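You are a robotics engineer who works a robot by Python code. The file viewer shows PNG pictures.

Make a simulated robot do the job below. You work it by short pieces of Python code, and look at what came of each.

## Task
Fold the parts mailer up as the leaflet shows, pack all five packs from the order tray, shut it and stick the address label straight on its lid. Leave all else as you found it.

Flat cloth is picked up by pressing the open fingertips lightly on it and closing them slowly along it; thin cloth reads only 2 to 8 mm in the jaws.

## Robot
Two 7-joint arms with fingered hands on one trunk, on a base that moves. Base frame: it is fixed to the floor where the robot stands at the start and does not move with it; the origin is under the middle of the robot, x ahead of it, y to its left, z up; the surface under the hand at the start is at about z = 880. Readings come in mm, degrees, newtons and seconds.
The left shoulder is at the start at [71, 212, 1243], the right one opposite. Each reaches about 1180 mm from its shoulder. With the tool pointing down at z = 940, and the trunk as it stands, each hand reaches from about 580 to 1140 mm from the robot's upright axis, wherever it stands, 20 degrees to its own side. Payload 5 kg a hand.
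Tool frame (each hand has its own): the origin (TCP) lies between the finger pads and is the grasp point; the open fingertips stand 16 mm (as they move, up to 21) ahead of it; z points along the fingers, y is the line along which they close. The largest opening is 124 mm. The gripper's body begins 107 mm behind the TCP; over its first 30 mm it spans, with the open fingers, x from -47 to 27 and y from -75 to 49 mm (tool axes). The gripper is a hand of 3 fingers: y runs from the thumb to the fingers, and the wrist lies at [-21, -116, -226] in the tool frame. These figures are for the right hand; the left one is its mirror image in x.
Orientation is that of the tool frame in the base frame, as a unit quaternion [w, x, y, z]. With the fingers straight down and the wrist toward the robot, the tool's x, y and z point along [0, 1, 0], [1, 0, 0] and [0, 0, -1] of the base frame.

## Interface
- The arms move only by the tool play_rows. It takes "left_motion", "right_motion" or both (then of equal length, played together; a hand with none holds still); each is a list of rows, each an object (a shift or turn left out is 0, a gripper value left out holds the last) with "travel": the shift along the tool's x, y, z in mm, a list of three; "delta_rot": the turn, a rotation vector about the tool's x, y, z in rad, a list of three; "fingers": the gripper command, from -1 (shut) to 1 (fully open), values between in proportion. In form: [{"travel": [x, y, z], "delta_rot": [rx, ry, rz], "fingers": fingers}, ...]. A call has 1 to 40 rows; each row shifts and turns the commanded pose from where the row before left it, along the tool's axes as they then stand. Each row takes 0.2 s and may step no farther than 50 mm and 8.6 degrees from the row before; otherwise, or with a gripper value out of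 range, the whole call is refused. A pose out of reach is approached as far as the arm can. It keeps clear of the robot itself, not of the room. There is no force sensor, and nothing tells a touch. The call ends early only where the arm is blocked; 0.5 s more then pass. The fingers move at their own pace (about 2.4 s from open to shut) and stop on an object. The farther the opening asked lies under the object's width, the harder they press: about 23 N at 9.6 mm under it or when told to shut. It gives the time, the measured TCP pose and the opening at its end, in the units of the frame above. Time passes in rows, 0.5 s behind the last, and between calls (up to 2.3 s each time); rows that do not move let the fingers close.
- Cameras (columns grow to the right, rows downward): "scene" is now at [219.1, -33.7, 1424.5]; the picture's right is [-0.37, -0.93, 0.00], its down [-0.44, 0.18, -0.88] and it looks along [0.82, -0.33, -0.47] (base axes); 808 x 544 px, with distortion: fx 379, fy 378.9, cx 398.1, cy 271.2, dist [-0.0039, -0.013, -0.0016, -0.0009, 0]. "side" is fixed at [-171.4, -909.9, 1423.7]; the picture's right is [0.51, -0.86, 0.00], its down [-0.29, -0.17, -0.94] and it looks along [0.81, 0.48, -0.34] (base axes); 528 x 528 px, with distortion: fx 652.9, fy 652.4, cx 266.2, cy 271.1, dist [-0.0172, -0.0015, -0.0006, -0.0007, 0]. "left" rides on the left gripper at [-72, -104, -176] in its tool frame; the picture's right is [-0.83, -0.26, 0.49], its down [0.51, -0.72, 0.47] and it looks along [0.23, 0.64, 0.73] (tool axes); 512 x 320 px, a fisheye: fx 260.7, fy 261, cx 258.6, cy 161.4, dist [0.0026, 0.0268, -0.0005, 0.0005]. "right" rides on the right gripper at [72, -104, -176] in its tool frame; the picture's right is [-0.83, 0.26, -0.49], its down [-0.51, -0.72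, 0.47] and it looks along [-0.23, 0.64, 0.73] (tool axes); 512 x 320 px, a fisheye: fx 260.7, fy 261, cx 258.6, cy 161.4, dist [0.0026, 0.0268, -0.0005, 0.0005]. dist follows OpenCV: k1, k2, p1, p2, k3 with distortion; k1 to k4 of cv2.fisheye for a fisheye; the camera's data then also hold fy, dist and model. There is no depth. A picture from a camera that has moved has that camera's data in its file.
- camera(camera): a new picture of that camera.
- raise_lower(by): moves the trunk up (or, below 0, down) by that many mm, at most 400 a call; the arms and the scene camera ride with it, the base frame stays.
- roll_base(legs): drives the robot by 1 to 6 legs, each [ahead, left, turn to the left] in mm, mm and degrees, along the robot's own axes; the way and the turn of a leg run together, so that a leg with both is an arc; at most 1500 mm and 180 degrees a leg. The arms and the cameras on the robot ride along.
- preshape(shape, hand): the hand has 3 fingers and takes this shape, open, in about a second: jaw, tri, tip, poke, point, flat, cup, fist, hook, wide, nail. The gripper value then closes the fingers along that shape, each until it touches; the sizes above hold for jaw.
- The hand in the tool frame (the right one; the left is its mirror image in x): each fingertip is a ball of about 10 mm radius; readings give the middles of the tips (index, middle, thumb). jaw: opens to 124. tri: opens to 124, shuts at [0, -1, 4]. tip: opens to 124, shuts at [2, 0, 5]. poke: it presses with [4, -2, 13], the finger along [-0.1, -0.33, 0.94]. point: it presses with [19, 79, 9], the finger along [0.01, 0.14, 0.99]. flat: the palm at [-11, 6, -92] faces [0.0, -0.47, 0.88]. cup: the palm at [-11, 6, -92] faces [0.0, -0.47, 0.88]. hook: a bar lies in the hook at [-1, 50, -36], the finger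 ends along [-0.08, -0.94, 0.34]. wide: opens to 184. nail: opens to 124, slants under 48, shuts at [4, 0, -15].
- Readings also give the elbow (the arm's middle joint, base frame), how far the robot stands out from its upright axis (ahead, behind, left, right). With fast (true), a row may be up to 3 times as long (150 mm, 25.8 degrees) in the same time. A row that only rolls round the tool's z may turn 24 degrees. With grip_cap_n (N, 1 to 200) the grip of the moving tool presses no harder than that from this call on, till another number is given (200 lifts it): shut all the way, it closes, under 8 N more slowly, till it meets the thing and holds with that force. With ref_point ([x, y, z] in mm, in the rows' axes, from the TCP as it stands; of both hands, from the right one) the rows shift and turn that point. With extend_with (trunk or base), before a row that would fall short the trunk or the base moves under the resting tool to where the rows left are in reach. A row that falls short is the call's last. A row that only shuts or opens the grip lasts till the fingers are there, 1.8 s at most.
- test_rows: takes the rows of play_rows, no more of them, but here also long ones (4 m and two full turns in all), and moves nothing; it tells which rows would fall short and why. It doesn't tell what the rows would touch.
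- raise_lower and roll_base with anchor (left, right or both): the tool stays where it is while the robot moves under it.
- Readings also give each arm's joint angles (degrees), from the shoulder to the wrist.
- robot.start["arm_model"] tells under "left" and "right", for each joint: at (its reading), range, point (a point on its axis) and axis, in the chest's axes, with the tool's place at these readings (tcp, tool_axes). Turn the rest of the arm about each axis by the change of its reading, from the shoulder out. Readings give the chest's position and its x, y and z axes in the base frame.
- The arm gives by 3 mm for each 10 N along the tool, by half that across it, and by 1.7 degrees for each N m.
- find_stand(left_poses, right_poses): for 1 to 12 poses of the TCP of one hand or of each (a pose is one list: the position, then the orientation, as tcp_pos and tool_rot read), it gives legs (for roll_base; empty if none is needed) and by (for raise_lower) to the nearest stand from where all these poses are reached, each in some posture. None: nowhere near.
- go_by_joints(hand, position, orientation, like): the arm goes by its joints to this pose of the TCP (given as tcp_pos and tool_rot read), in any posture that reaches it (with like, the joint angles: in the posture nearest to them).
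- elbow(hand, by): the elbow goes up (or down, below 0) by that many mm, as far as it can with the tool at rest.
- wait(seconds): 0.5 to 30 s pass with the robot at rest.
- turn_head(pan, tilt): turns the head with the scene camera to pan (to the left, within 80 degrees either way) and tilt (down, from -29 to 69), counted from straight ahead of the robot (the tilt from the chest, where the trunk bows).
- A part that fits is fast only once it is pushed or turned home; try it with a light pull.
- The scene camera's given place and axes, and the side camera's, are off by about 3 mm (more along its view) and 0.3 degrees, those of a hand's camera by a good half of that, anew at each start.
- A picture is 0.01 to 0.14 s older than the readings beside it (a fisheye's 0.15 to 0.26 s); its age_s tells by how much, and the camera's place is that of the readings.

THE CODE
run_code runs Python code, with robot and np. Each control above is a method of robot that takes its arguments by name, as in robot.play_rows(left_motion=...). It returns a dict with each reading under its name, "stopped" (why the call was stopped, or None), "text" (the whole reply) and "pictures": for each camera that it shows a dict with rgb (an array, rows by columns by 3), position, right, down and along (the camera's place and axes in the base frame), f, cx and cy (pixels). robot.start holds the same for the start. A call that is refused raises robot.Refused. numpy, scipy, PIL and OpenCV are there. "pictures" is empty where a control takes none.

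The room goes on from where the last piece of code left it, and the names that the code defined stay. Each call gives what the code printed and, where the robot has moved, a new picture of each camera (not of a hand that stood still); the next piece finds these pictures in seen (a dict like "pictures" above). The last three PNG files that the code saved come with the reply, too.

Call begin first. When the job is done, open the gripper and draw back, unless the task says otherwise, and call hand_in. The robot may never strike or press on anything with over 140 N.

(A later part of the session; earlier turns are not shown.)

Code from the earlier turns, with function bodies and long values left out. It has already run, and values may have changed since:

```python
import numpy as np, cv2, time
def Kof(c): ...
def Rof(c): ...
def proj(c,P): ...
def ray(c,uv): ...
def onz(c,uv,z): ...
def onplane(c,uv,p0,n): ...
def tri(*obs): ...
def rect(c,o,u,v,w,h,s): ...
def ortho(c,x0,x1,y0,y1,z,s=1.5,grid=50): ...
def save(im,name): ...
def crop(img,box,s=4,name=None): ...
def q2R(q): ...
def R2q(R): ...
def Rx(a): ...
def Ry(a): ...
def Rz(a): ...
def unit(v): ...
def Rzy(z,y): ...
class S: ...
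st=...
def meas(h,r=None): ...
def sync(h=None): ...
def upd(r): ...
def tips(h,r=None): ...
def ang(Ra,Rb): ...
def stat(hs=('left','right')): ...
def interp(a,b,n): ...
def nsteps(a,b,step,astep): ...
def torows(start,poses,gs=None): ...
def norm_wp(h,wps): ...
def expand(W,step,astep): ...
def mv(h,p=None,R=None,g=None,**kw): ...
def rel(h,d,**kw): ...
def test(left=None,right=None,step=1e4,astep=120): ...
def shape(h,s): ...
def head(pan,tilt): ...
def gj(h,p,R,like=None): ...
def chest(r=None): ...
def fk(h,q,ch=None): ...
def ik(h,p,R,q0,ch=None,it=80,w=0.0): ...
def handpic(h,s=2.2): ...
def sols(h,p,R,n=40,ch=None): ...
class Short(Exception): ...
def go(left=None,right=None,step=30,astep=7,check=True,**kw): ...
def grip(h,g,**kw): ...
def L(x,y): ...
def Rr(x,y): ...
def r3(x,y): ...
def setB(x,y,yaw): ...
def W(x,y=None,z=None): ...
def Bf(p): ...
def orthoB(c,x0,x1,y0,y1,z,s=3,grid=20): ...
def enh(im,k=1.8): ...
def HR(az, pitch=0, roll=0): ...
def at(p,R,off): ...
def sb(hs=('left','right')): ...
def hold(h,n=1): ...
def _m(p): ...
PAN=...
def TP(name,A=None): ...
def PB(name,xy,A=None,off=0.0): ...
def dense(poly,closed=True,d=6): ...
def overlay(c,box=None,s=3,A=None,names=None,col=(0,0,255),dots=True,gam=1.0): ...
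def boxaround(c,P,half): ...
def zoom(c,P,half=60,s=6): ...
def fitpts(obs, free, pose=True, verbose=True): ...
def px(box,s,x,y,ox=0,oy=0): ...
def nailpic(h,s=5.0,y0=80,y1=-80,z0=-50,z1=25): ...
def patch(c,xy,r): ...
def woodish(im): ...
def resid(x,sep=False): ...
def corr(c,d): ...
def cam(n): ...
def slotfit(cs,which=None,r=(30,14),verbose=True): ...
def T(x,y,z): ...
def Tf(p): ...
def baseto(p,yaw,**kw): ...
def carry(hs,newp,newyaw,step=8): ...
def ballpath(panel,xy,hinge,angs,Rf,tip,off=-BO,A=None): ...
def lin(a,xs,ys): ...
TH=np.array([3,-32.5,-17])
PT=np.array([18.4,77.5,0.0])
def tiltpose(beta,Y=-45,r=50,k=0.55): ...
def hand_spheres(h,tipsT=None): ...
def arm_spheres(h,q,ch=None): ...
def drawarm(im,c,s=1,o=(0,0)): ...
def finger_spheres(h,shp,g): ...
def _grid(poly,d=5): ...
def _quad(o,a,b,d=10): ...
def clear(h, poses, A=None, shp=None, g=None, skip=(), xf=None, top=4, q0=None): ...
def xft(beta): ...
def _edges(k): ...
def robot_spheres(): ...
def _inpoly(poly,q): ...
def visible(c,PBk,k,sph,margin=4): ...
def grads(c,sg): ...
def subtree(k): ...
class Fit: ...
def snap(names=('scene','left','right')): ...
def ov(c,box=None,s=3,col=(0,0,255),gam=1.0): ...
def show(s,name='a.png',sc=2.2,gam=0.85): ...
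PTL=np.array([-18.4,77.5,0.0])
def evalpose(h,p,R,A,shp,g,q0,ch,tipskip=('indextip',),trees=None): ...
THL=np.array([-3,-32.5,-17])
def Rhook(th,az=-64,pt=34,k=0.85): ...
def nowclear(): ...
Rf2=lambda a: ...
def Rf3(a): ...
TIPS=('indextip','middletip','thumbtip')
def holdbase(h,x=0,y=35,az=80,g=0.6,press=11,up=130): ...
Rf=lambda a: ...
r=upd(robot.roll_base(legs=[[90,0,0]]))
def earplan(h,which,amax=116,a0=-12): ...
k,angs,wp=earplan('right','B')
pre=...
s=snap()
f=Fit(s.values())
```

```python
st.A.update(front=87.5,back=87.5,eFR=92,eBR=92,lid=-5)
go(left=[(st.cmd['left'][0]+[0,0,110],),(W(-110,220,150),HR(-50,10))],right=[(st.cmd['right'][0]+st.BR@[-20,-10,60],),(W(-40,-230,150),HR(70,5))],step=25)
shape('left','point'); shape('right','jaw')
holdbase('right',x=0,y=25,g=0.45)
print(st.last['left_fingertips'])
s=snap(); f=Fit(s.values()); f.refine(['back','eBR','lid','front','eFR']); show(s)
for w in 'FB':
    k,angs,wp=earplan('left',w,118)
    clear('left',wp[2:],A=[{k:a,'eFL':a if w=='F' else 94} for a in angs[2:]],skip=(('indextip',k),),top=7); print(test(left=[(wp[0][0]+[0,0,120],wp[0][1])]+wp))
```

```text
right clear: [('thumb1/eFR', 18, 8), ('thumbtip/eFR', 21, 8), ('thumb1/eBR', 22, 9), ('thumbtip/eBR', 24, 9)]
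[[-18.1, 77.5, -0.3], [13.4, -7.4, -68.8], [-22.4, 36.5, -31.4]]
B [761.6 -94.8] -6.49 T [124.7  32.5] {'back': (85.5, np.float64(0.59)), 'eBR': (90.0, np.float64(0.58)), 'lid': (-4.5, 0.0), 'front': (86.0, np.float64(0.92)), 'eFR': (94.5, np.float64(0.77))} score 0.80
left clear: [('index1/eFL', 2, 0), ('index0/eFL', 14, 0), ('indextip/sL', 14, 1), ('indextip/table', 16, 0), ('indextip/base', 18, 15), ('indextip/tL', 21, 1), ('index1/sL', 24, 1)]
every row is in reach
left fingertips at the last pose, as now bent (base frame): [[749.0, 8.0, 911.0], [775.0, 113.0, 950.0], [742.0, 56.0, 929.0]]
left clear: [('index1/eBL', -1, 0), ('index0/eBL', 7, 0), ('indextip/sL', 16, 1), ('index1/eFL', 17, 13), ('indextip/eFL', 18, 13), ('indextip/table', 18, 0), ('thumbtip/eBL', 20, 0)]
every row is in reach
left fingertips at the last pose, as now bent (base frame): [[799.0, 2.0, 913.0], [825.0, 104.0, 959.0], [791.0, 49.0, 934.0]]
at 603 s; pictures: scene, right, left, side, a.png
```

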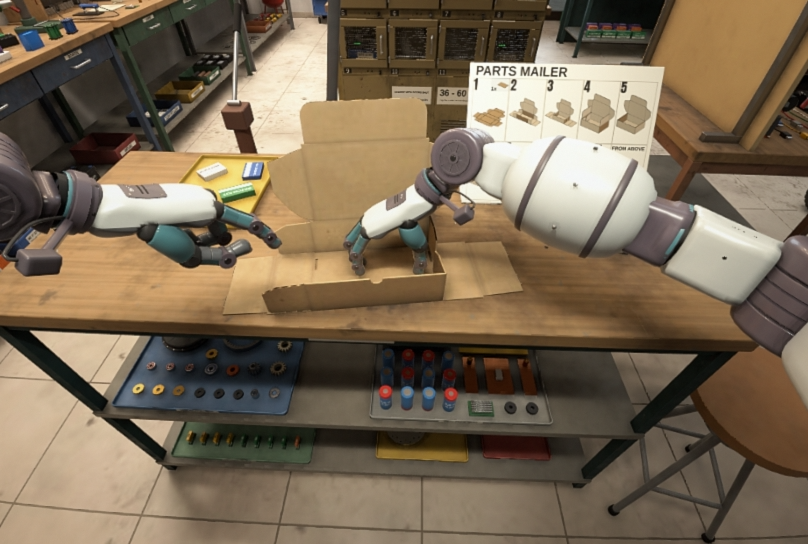

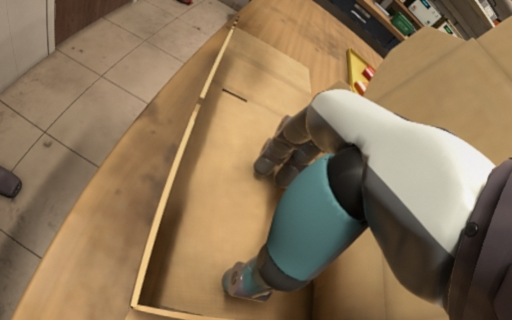

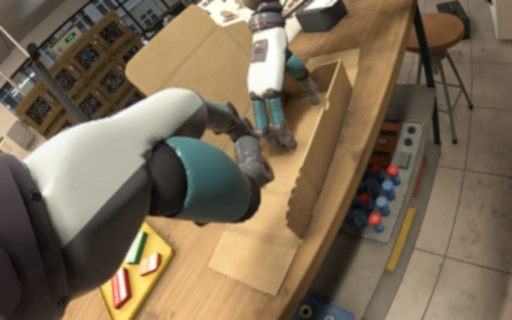

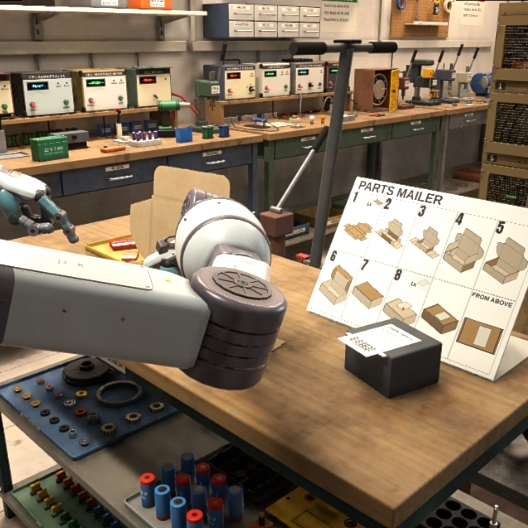

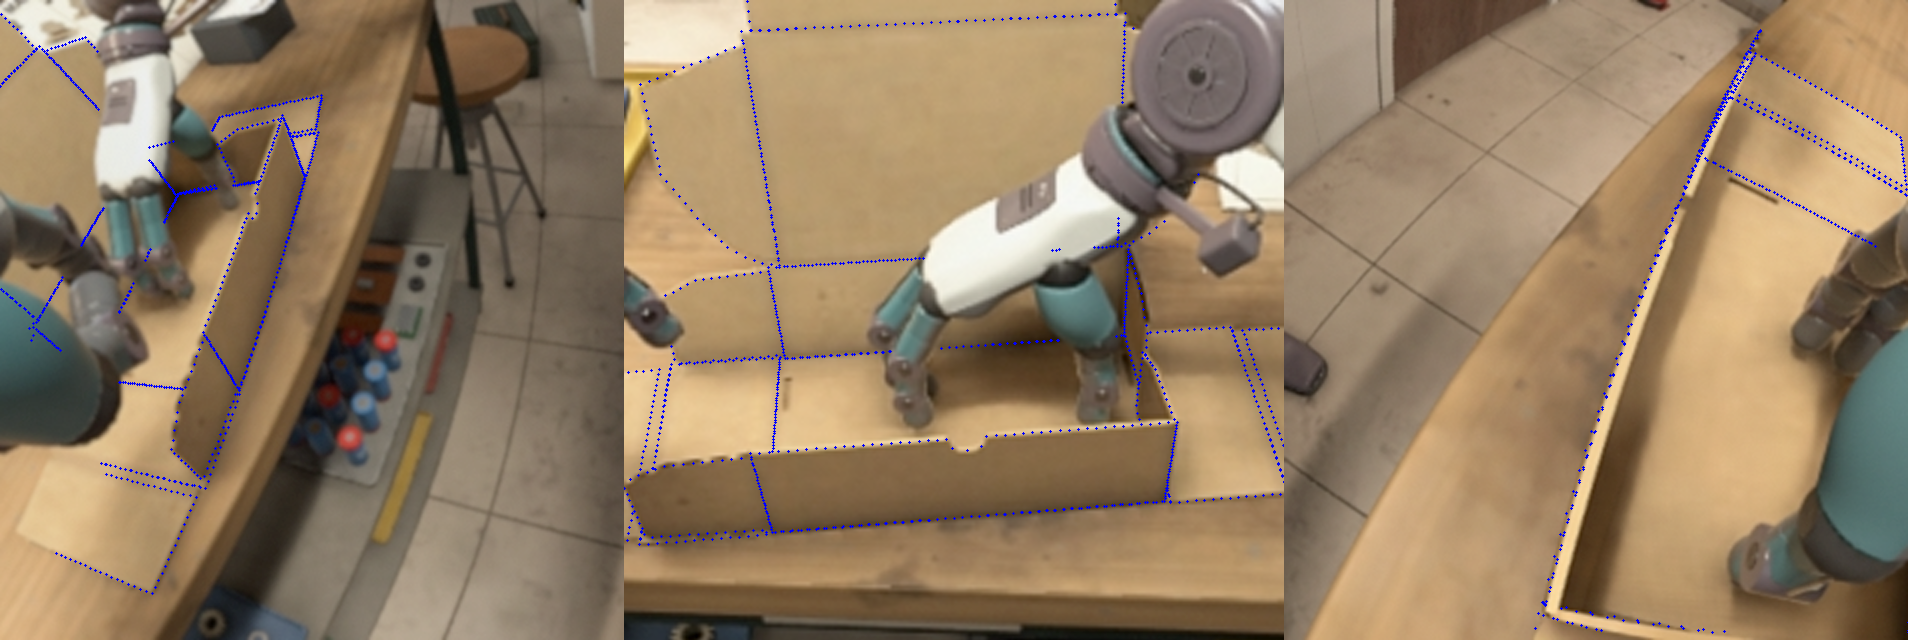

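```python
st.A.update(front=87.5,back=87,eFR=93,eBR=92,lid=-5)
k,angs,wp=earplan('left','F',118)
pre=[(wp[0][0]+st.BR@[-5,5,100],wp[0][1]),wp[0]]
clear('left',interp(st.cmd['left'],pre[0],6)+interp(pre[0],pre[1],5),top=3)
go(left=pre[:1],step=25); go(left=pre[1:],step=15); go(left=wp[1:],step=8); nowclear()
st.A[k]=118; s=snap(); f=Fit(s.values()); f.scan(k,15); f.refine([k],pose=False)
upd(robot.wait(seconds=15))
go(left=wp[::-1][1:7],step=8); rel('left',st.BR@[0,20,0]); st.A[k]=94
s=snap(); f=Fit(s.values()); f.scan(k,15); f.refine([k,'front']); show(s,'b.png')
k,angs,wp=earplan('left','B',118)
pre=[(st.cmd['left'][0]+st.BR@[0,70,70],st.cmd['left'][1]),(wp[0][0]+st.BR@[0,55,50],wp[0][1]),(wp[0][0]+st.BR@[0,15,5],wp[0][1]),wp[0]]
clear('left',interp(st.cmd['left'],pre[0],4)+interp(pre[0],pre[1],8)+interp(pre[1],pre[2],5)+wp[:1],top=4)
```

```text
left clear: [('indextip/eFL', 11, 10), ('index1/eFL', 14, 10), ('indextip/table', 15, 10)]
left table 38 thenar {'leaflet': 517, 'disp': 630} elbow [462.2, 567.7, 1137.2]
right table 71 thenar {'leaflet': 260, 'disp': 190} elbow [401.8, -516.3, 1103.6]
B [761.6 -94.8] -6.49 T [124.7  32.5] {'eFL': (122.0, np.float64(0.79))} score 0.73
B [763.1 -95.8] -6.49 T [126.4  31.9] {'eFL': (97.5, np.float64(0.85)), 'front': (87.0, np.float64(0.88))} score 0.78
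left clear: [('index1/eBL', 11, 16), ('indextip/eBL', 12, 15), ('index0/eBL', 16, 17), ('indextip/table', 17, 17)]
at 632 s; pictures: scene, left, side, b.png
```

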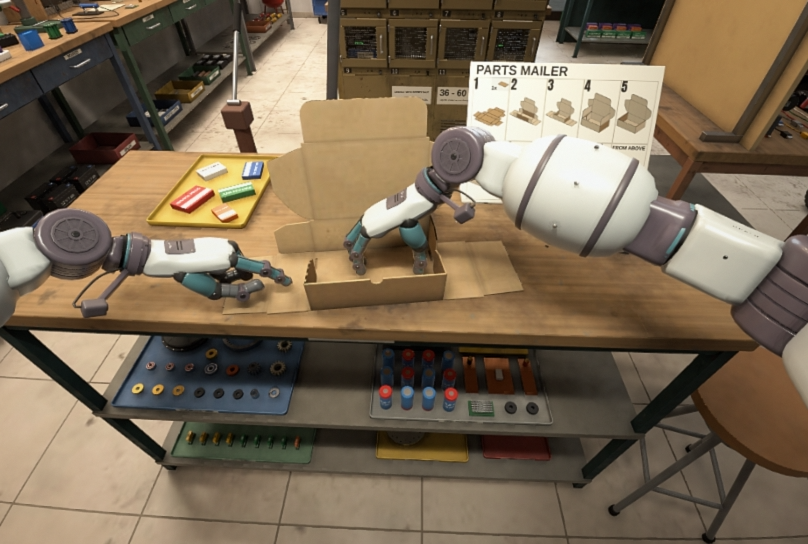

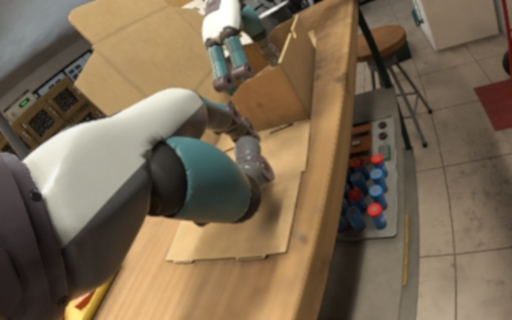

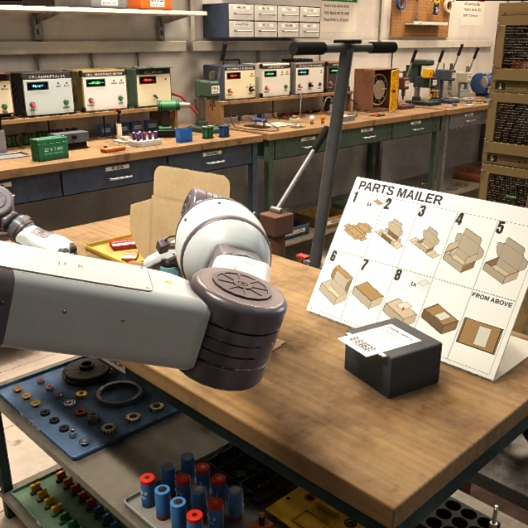

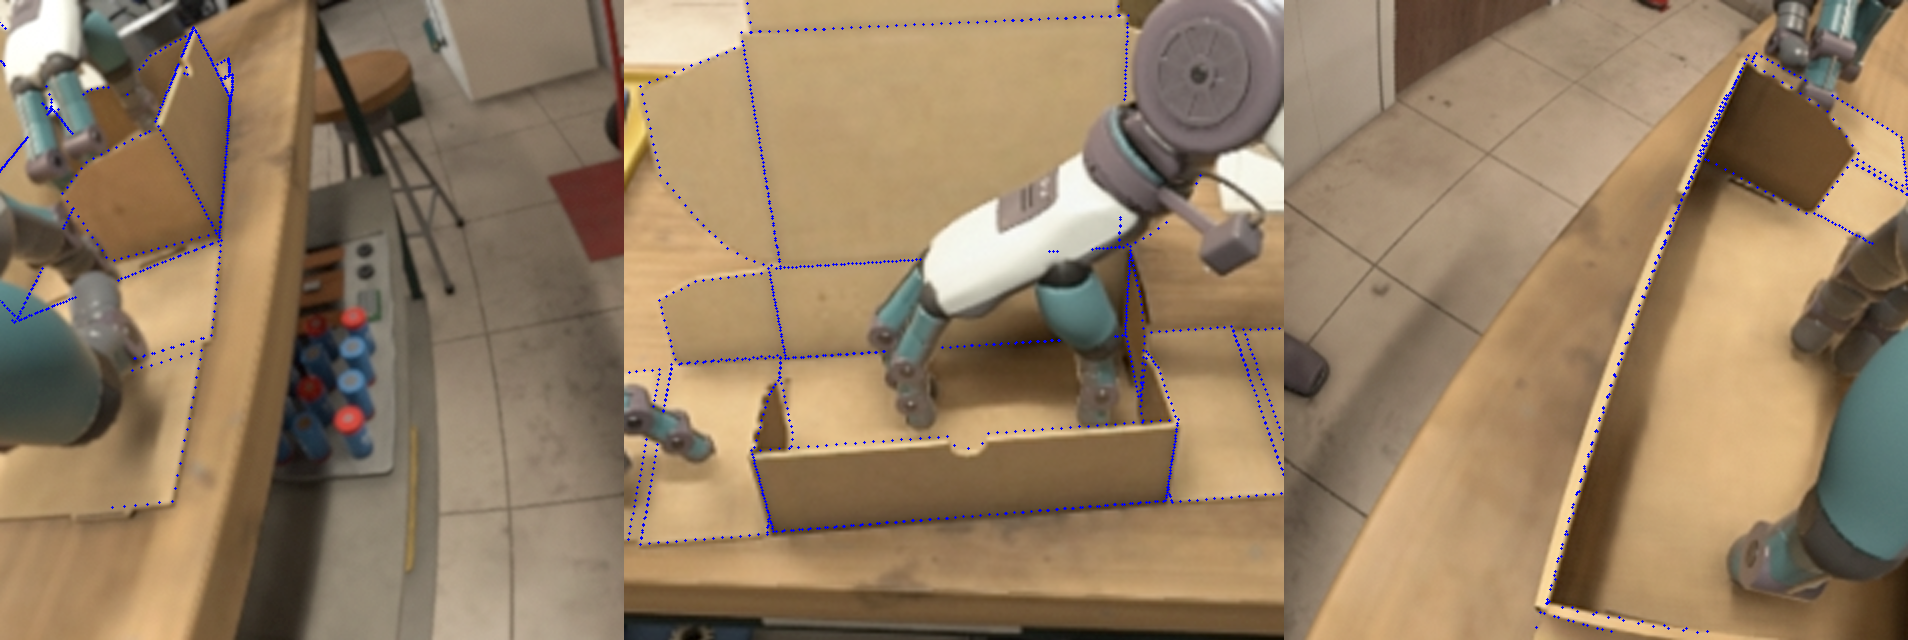

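```python
k,angs,wp=earplan('left','B',116)
go(left=pre[:2],step=25); go(left=pre[2:],step=12); nowclear(); go(left=wp[1:],step=8)
st.A[k]=118; s=snap(); f=Fit(s.values()); f.scan(k,15); f.refine([k],pose=False)
upd(robot.wait(seconds=15))
go(left=wp[::-1][1:7],step=8); rel('left',st.BR@[-30,70,60]); st.A[k]=94
s=snap(); f=Fit(s.values()); f.scan(k,15); f.refine([k,'front','back','eFL','eFR','eBR','lid']); show(s,'b.png')
```

```text
left table 46 thenar {'leaflet': 520, 'disp': 694} elbow [562.2, 447.5, 1126.6]
right table 69 thenar {'leaflet': 261, 'disp': 190} elbow [404.2, -516.9, 1105.6]
B [763.1 -95.8] -6.49 T [126.4  31.9] {'eBL': (117.0, np.float64(0.64))} score 0.78
B [762.6 -95.3] -6.31 T [125.8  32.3] {'eBL': (95.5, np.float64(0.88)), 'front': (87.5, np.float64(0.89)), 'back': (85.0, np.float64(0.56)), 'eFL': (97.5, np.float64(0.88)), 'eFR': (93.5, np.float64(0.86)), 'eBR': (89.5, np.float64(0.82)), 'lid': (-3.0, 0.0)} score 0.83
at 661 s; pictures: scene, left, side, b.png
```

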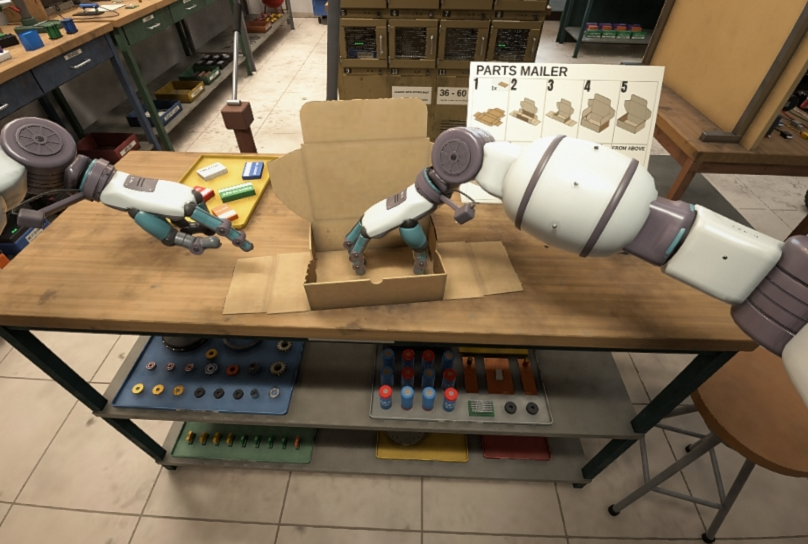

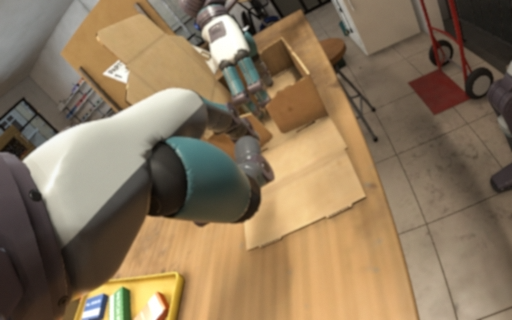

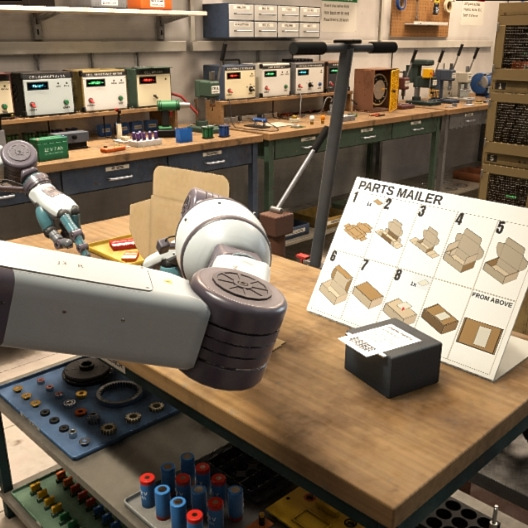

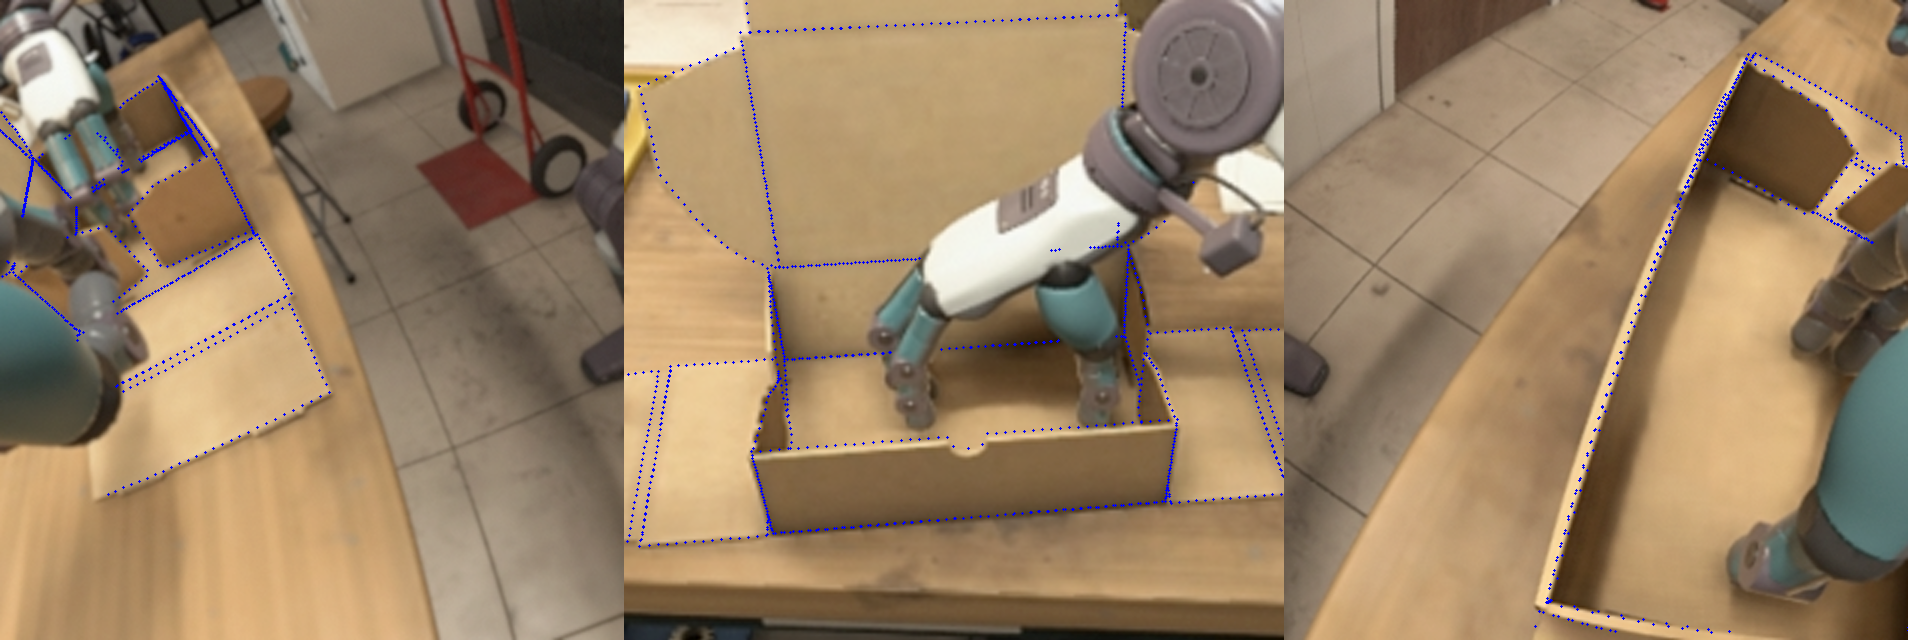

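```python
st.A.update(front=88,back=86,lid=-4)
def tiltpose(beta,Y=-35,r=50,k=1.0):
    F=np.array([76.5-153*np.cos(np.radians(beta)),Y,1.25+153*np.sin(np.radians(beta))]); phi=st.A['front']+k*beta
    g=F+r*np.array([-np.cos(np.radians(phi)),0,np.sin(np.radians(phi))]); R=HR(0,90-phi+0.3*beta)
    return (at(W(g),R,[0,0,4]),R)
mv('left',W(-60,330,130),HR(-80,20),step=25); shape('left','nail'); grip('left',-0.3)
p,R=tiltpose(0)
pre=[(st.cmd['right'][0]+[0,0,100],st.cmd['right'][1]),(p+[0,0,65],R)]
clear('right',interp(st.cmd['right'],pre[0],4)+interp(pre[0],pre[1],8)+interp(pre[1],(p,R),4),skip=[(t,k) for t in TIPS+('index1','middle1','thumb1') for k in ('base','table')],top=4)
print(test(right=pre+[tiltpose(b) for b in range(0,23,2)]))
def xfall(beta):
    Rb=Ry(beta); h=np.array([76.5,0,0]); return lambda i,k,P_: (P_-h)@Rb.T+h
def sidehook(h,beta=22,X=-42):
    sg=1 if h=='left' else -1; S_='L' if h=='left' else 'R'; tip=THL if h=='left' else TH; x=xfall(beta)
    R0=HR(-sg*80,34); tp=lambda y,off: W(x(0,0,PB('i'+S_,(X,sg*y),{'s'+S_:0},off)))
    ap=[(at(tp(300,70),R0,tip),R0),(at(tp(300,-16),R0,tip),R0),(at(tp(256,-16),R0,tip),R0)]
    angs=list(range(20,101,5)); Rf=lambda a: HR(-sg*lin(a,[20,60],[80,88]),lin(a,[20,50,100],[34,28,8]))
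    return ap,angs,ballpath('i'+S_,(X,sg*254),'s'+S_,angs,Rf,tip)
ap,angs,wp=sidehook('left')
clear('left',interp(ap[0],ap[1],4)+interp(ap[1],ap[2],5),xf=xfall(22),top=5)
clear('left',wp,A=[{'sL':a-10,'tL':7,'iL':7} for a in angs],skip=('thumbtip',),top=6); print(test(left=ap+wp)); print(Bf(ap[2][0]+ap[2][1]@THL),Bf(wp[0][0]+wp[0][1]@THL))
```

```text
right clear: [('thumb1/eFR', 15, 0), ('thumbtip/eFR', 18, 0), ('thumb1/eBR', 25, 0), ('thumbtip/front', 26, 7)]
every row is in reach
right fingertips at the last pose, as now bent (base frame): [[764.0, -123.0, 972.0], [763.0, -146.0, 973.0], [658.0, -119.0, 999.0]]
left clear: [('thumbtip/iL', 4, 6), ('indextip/tL', 7, 8), ('indextip/iL', 7, 8), ('thumb1/table', 8, 3), ('indextip/sL', 9, 8)]
left clear: [('thumb1/iL', 7, 0), ('thumb0/iL', 13, 0), ('thumb1/table', 13, 0), ('middle1/iL', 14, 16), ('middletip/iL', 16, 16), ('thenar/iL', 19, 0)]
every row is in reach
left fingertips at the last pose, as now bent (base frame): [[728.0, -45.0, 1020.0], [748.0, -6.0, 1057.0], [734.0, 16.0, 1013.0]]
[-38.9 256.   30.7] [-42.  250.   35.9]
at 666 s; pictures: scene, left, side
```

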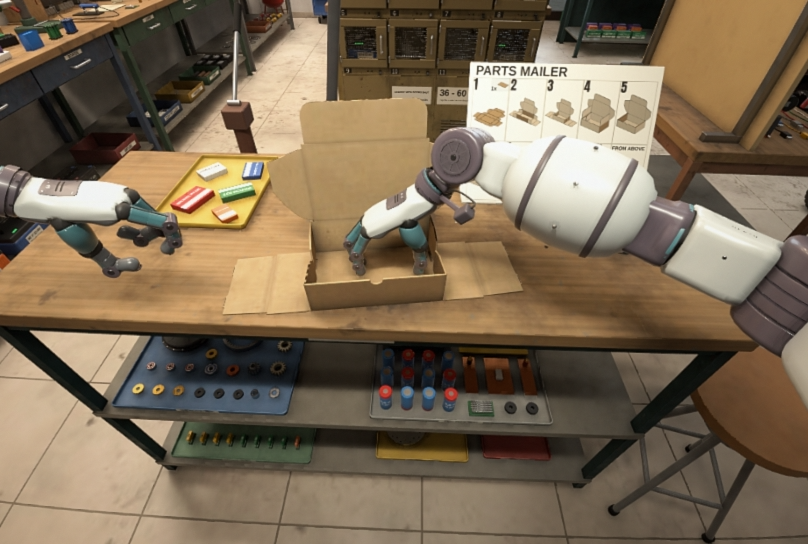

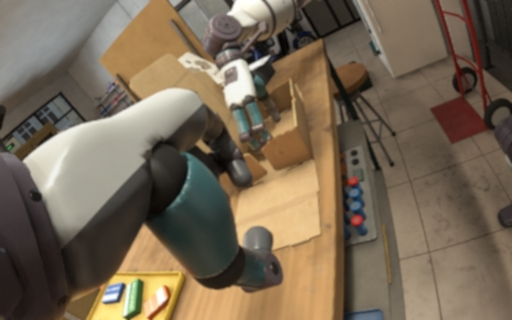

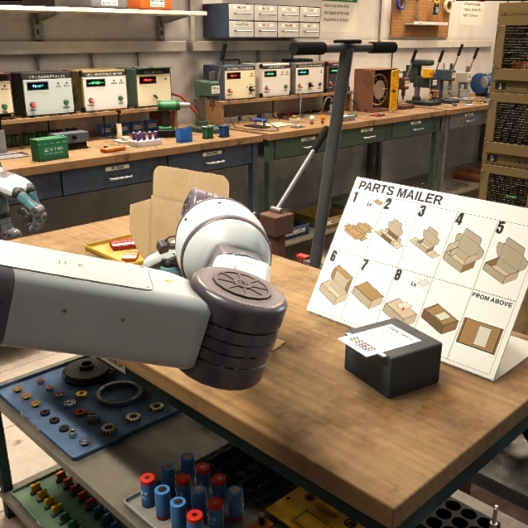

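```python
go(right=[pre[0],(pre[1][0],pre[1][1],-0.2)],step=25); grip('right',-0.2); mv('right',p,R,step=10); grip('right',-1); hold('right',2); sb('right')
go(right=[tiltpose(b) for b in range(2,23,2)],step=8)
go(left=ap[:1],step=25); sb()
s=snap()
def ovx(c,x,box,sc=3):
    im=crop(c['rgb'],box,sc).copy()
    for k in PAN:
        for u in (proj(c,W(x(0,k,PB(k,dense(PAN[k][3],d=6)))))-np.array(box[:2])+0.5)*sc-0.5: cv2.circle(im,(int(round(u[0])),int(round(u[1]))),1,(0,0,255),-1)
    return im
save(np.hstack([ovx(s['left'],xfall(22),(200,0,512,320)),ovx(s['scene'],xfall(22),(200,60,540,380))]),'a.png')
```

```text
R B [-76.  -33.9  55.4] err [2.4 1.1 0.2] 0.1deg open 0.1 tipsB [[-72.7, -26.8, 51.2], [-67.8, -48.5, 51.5], [-88.7, -35.2, 52.2]] j [98, 36, -81, 123, 38, -88, 77]
L B [  3.  263.5 112.2] err [ 0.4 -1.1 -2.3] 0.2deg open 44.7 tipsB [[2.8, 245.3, 142.3], [9.6, 301.5, 156.3], [-6.5, 298.7, 107.5]] j [85, 71, -66, 94, 149, -53, -82]
R B [-45.7 -34.3 110.2] err [1.6 0.7 0.8] 0.0deg open 0.1 tipsB [[-42.6, -27.1, 104.8], [-39.9, -48.9, 104.6], [-57.7, -35.1, 109.8]] j [103, 32, -75, 110, 60, -92, 67]
at 679 s; pictures: scene, right, left, side, a.png
```

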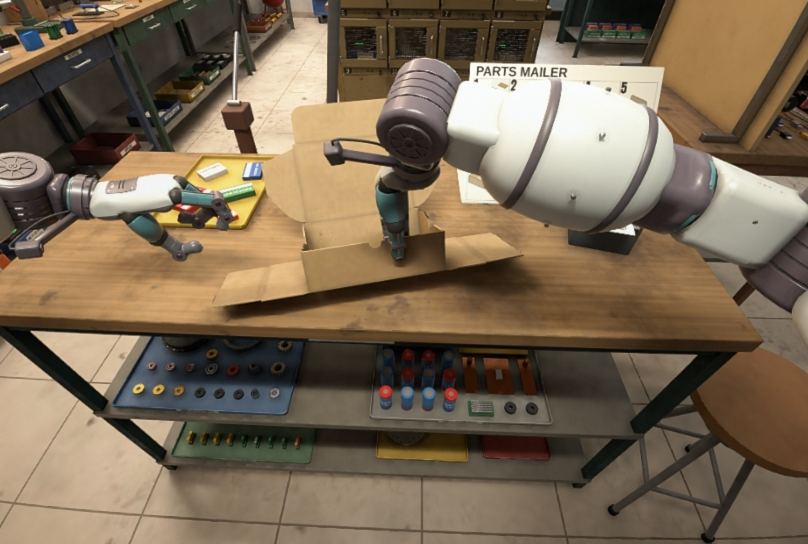

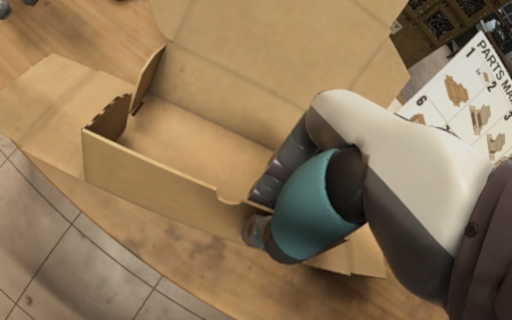

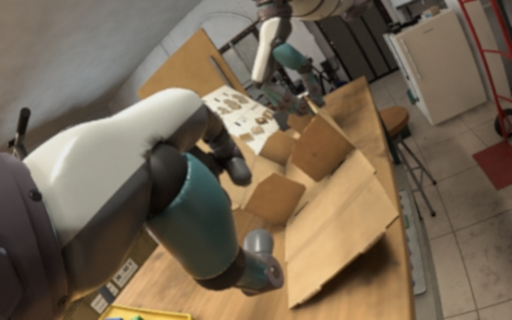

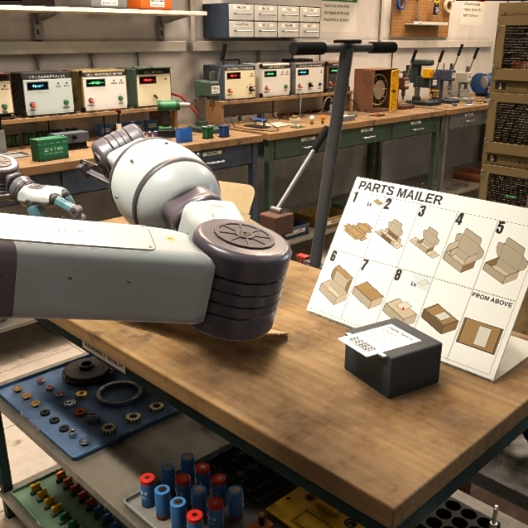

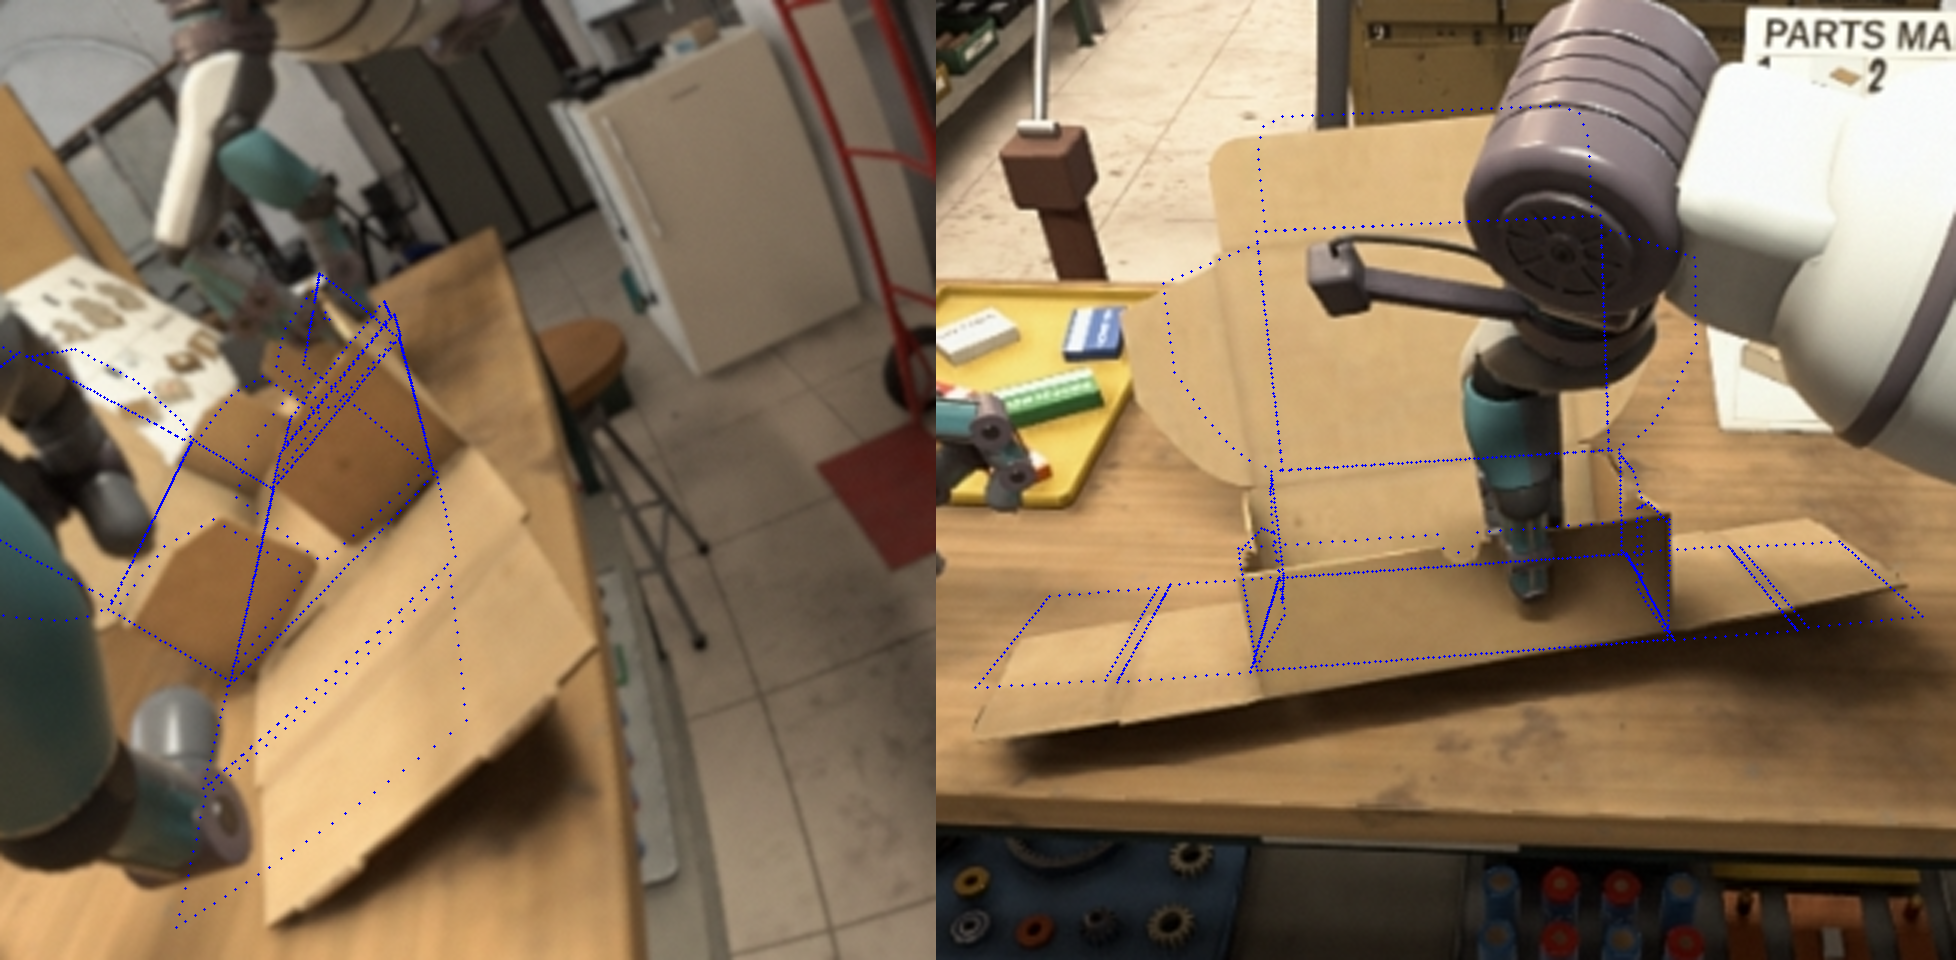

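```python
import inspect
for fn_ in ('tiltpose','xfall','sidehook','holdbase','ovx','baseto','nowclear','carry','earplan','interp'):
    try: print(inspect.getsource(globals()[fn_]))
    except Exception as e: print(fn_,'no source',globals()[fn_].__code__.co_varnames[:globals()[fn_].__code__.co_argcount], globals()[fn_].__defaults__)
s=snap(('scene','left','right','side'))
sb()
save(crop(s['scene']['rgb'],(200,130,620,420),3),'a.png')
save(np.hstack([crop(s['left']['rgb'],(0,0,512,320),1.9),crop(s['right']['rgb'],(0,0,512,320),1.9)]),'b.png')
save(crop(s['side']['rgb'],(0,0,528,528),2),'c.png')
```

```text
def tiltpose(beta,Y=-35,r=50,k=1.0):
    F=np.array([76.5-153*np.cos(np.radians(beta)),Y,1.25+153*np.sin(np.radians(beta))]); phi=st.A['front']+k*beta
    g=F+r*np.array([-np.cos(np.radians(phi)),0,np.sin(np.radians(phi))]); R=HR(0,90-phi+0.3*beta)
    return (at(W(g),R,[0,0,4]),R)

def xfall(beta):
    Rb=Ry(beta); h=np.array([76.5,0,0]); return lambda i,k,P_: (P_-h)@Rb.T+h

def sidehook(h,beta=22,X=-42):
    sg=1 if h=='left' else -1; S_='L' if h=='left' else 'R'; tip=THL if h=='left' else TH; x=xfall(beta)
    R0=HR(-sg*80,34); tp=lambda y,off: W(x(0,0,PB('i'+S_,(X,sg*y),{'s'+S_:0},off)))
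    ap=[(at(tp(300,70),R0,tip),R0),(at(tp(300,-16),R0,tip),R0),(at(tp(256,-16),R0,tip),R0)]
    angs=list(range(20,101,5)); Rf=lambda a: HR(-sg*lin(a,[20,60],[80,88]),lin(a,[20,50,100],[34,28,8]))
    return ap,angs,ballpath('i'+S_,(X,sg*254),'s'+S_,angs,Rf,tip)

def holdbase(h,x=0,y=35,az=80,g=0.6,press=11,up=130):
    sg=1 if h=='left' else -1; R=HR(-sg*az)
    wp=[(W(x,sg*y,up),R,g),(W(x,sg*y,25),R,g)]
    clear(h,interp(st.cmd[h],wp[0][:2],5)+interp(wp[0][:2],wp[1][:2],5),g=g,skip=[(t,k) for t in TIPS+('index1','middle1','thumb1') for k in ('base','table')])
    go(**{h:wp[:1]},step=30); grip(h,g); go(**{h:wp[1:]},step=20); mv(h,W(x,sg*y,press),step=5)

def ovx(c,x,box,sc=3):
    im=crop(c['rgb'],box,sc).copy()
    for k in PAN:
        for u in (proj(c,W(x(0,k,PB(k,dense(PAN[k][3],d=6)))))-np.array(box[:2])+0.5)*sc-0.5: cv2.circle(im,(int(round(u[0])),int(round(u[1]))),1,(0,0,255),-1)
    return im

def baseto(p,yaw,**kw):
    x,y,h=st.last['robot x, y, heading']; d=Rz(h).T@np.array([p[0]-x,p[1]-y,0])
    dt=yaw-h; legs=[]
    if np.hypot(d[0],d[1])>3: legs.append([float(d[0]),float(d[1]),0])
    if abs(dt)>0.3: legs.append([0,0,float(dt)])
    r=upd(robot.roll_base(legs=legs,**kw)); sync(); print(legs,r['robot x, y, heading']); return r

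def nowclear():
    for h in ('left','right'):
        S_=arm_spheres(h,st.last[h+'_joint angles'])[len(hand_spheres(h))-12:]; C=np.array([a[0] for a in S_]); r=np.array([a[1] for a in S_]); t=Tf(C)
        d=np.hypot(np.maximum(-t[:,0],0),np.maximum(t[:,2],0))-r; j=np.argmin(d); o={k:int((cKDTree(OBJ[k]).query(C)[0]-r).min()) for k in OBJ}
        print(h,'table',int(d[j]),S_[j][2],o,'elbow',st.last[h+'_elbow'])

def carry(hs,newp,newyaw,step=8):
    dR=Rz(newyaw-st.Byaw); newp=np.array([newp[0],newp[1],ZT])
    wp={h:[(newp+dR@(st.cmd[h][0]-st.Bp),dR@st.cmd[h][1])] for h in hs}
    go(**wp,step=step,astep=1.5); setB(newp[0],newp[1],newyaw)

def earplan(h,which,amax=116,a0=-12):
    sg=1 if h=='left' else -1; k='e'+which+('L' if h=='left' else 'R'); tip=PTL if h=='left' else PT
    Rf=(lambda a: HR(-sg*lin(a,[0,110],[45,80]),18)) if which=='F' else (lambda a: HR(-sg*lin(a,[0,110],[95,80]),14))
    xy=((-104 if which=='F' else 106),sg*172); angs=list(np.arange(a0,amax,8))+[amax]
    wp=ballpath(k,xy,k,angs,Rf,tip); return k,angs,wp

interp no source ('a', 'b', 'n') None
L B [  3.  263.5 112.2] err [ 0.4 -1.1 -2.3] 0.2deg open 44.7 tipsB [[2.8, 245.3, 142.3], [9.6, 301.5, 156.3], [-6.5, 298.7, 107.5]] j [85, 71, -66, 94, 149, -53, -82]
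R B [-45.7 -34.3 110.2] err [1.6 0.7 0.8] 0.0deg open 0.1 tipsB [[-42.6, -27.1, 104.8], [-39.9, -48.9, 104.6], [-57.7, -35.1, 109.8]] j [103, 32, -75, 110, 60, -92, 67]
at 679 s; pictures: a.png, b.png, c.png
```

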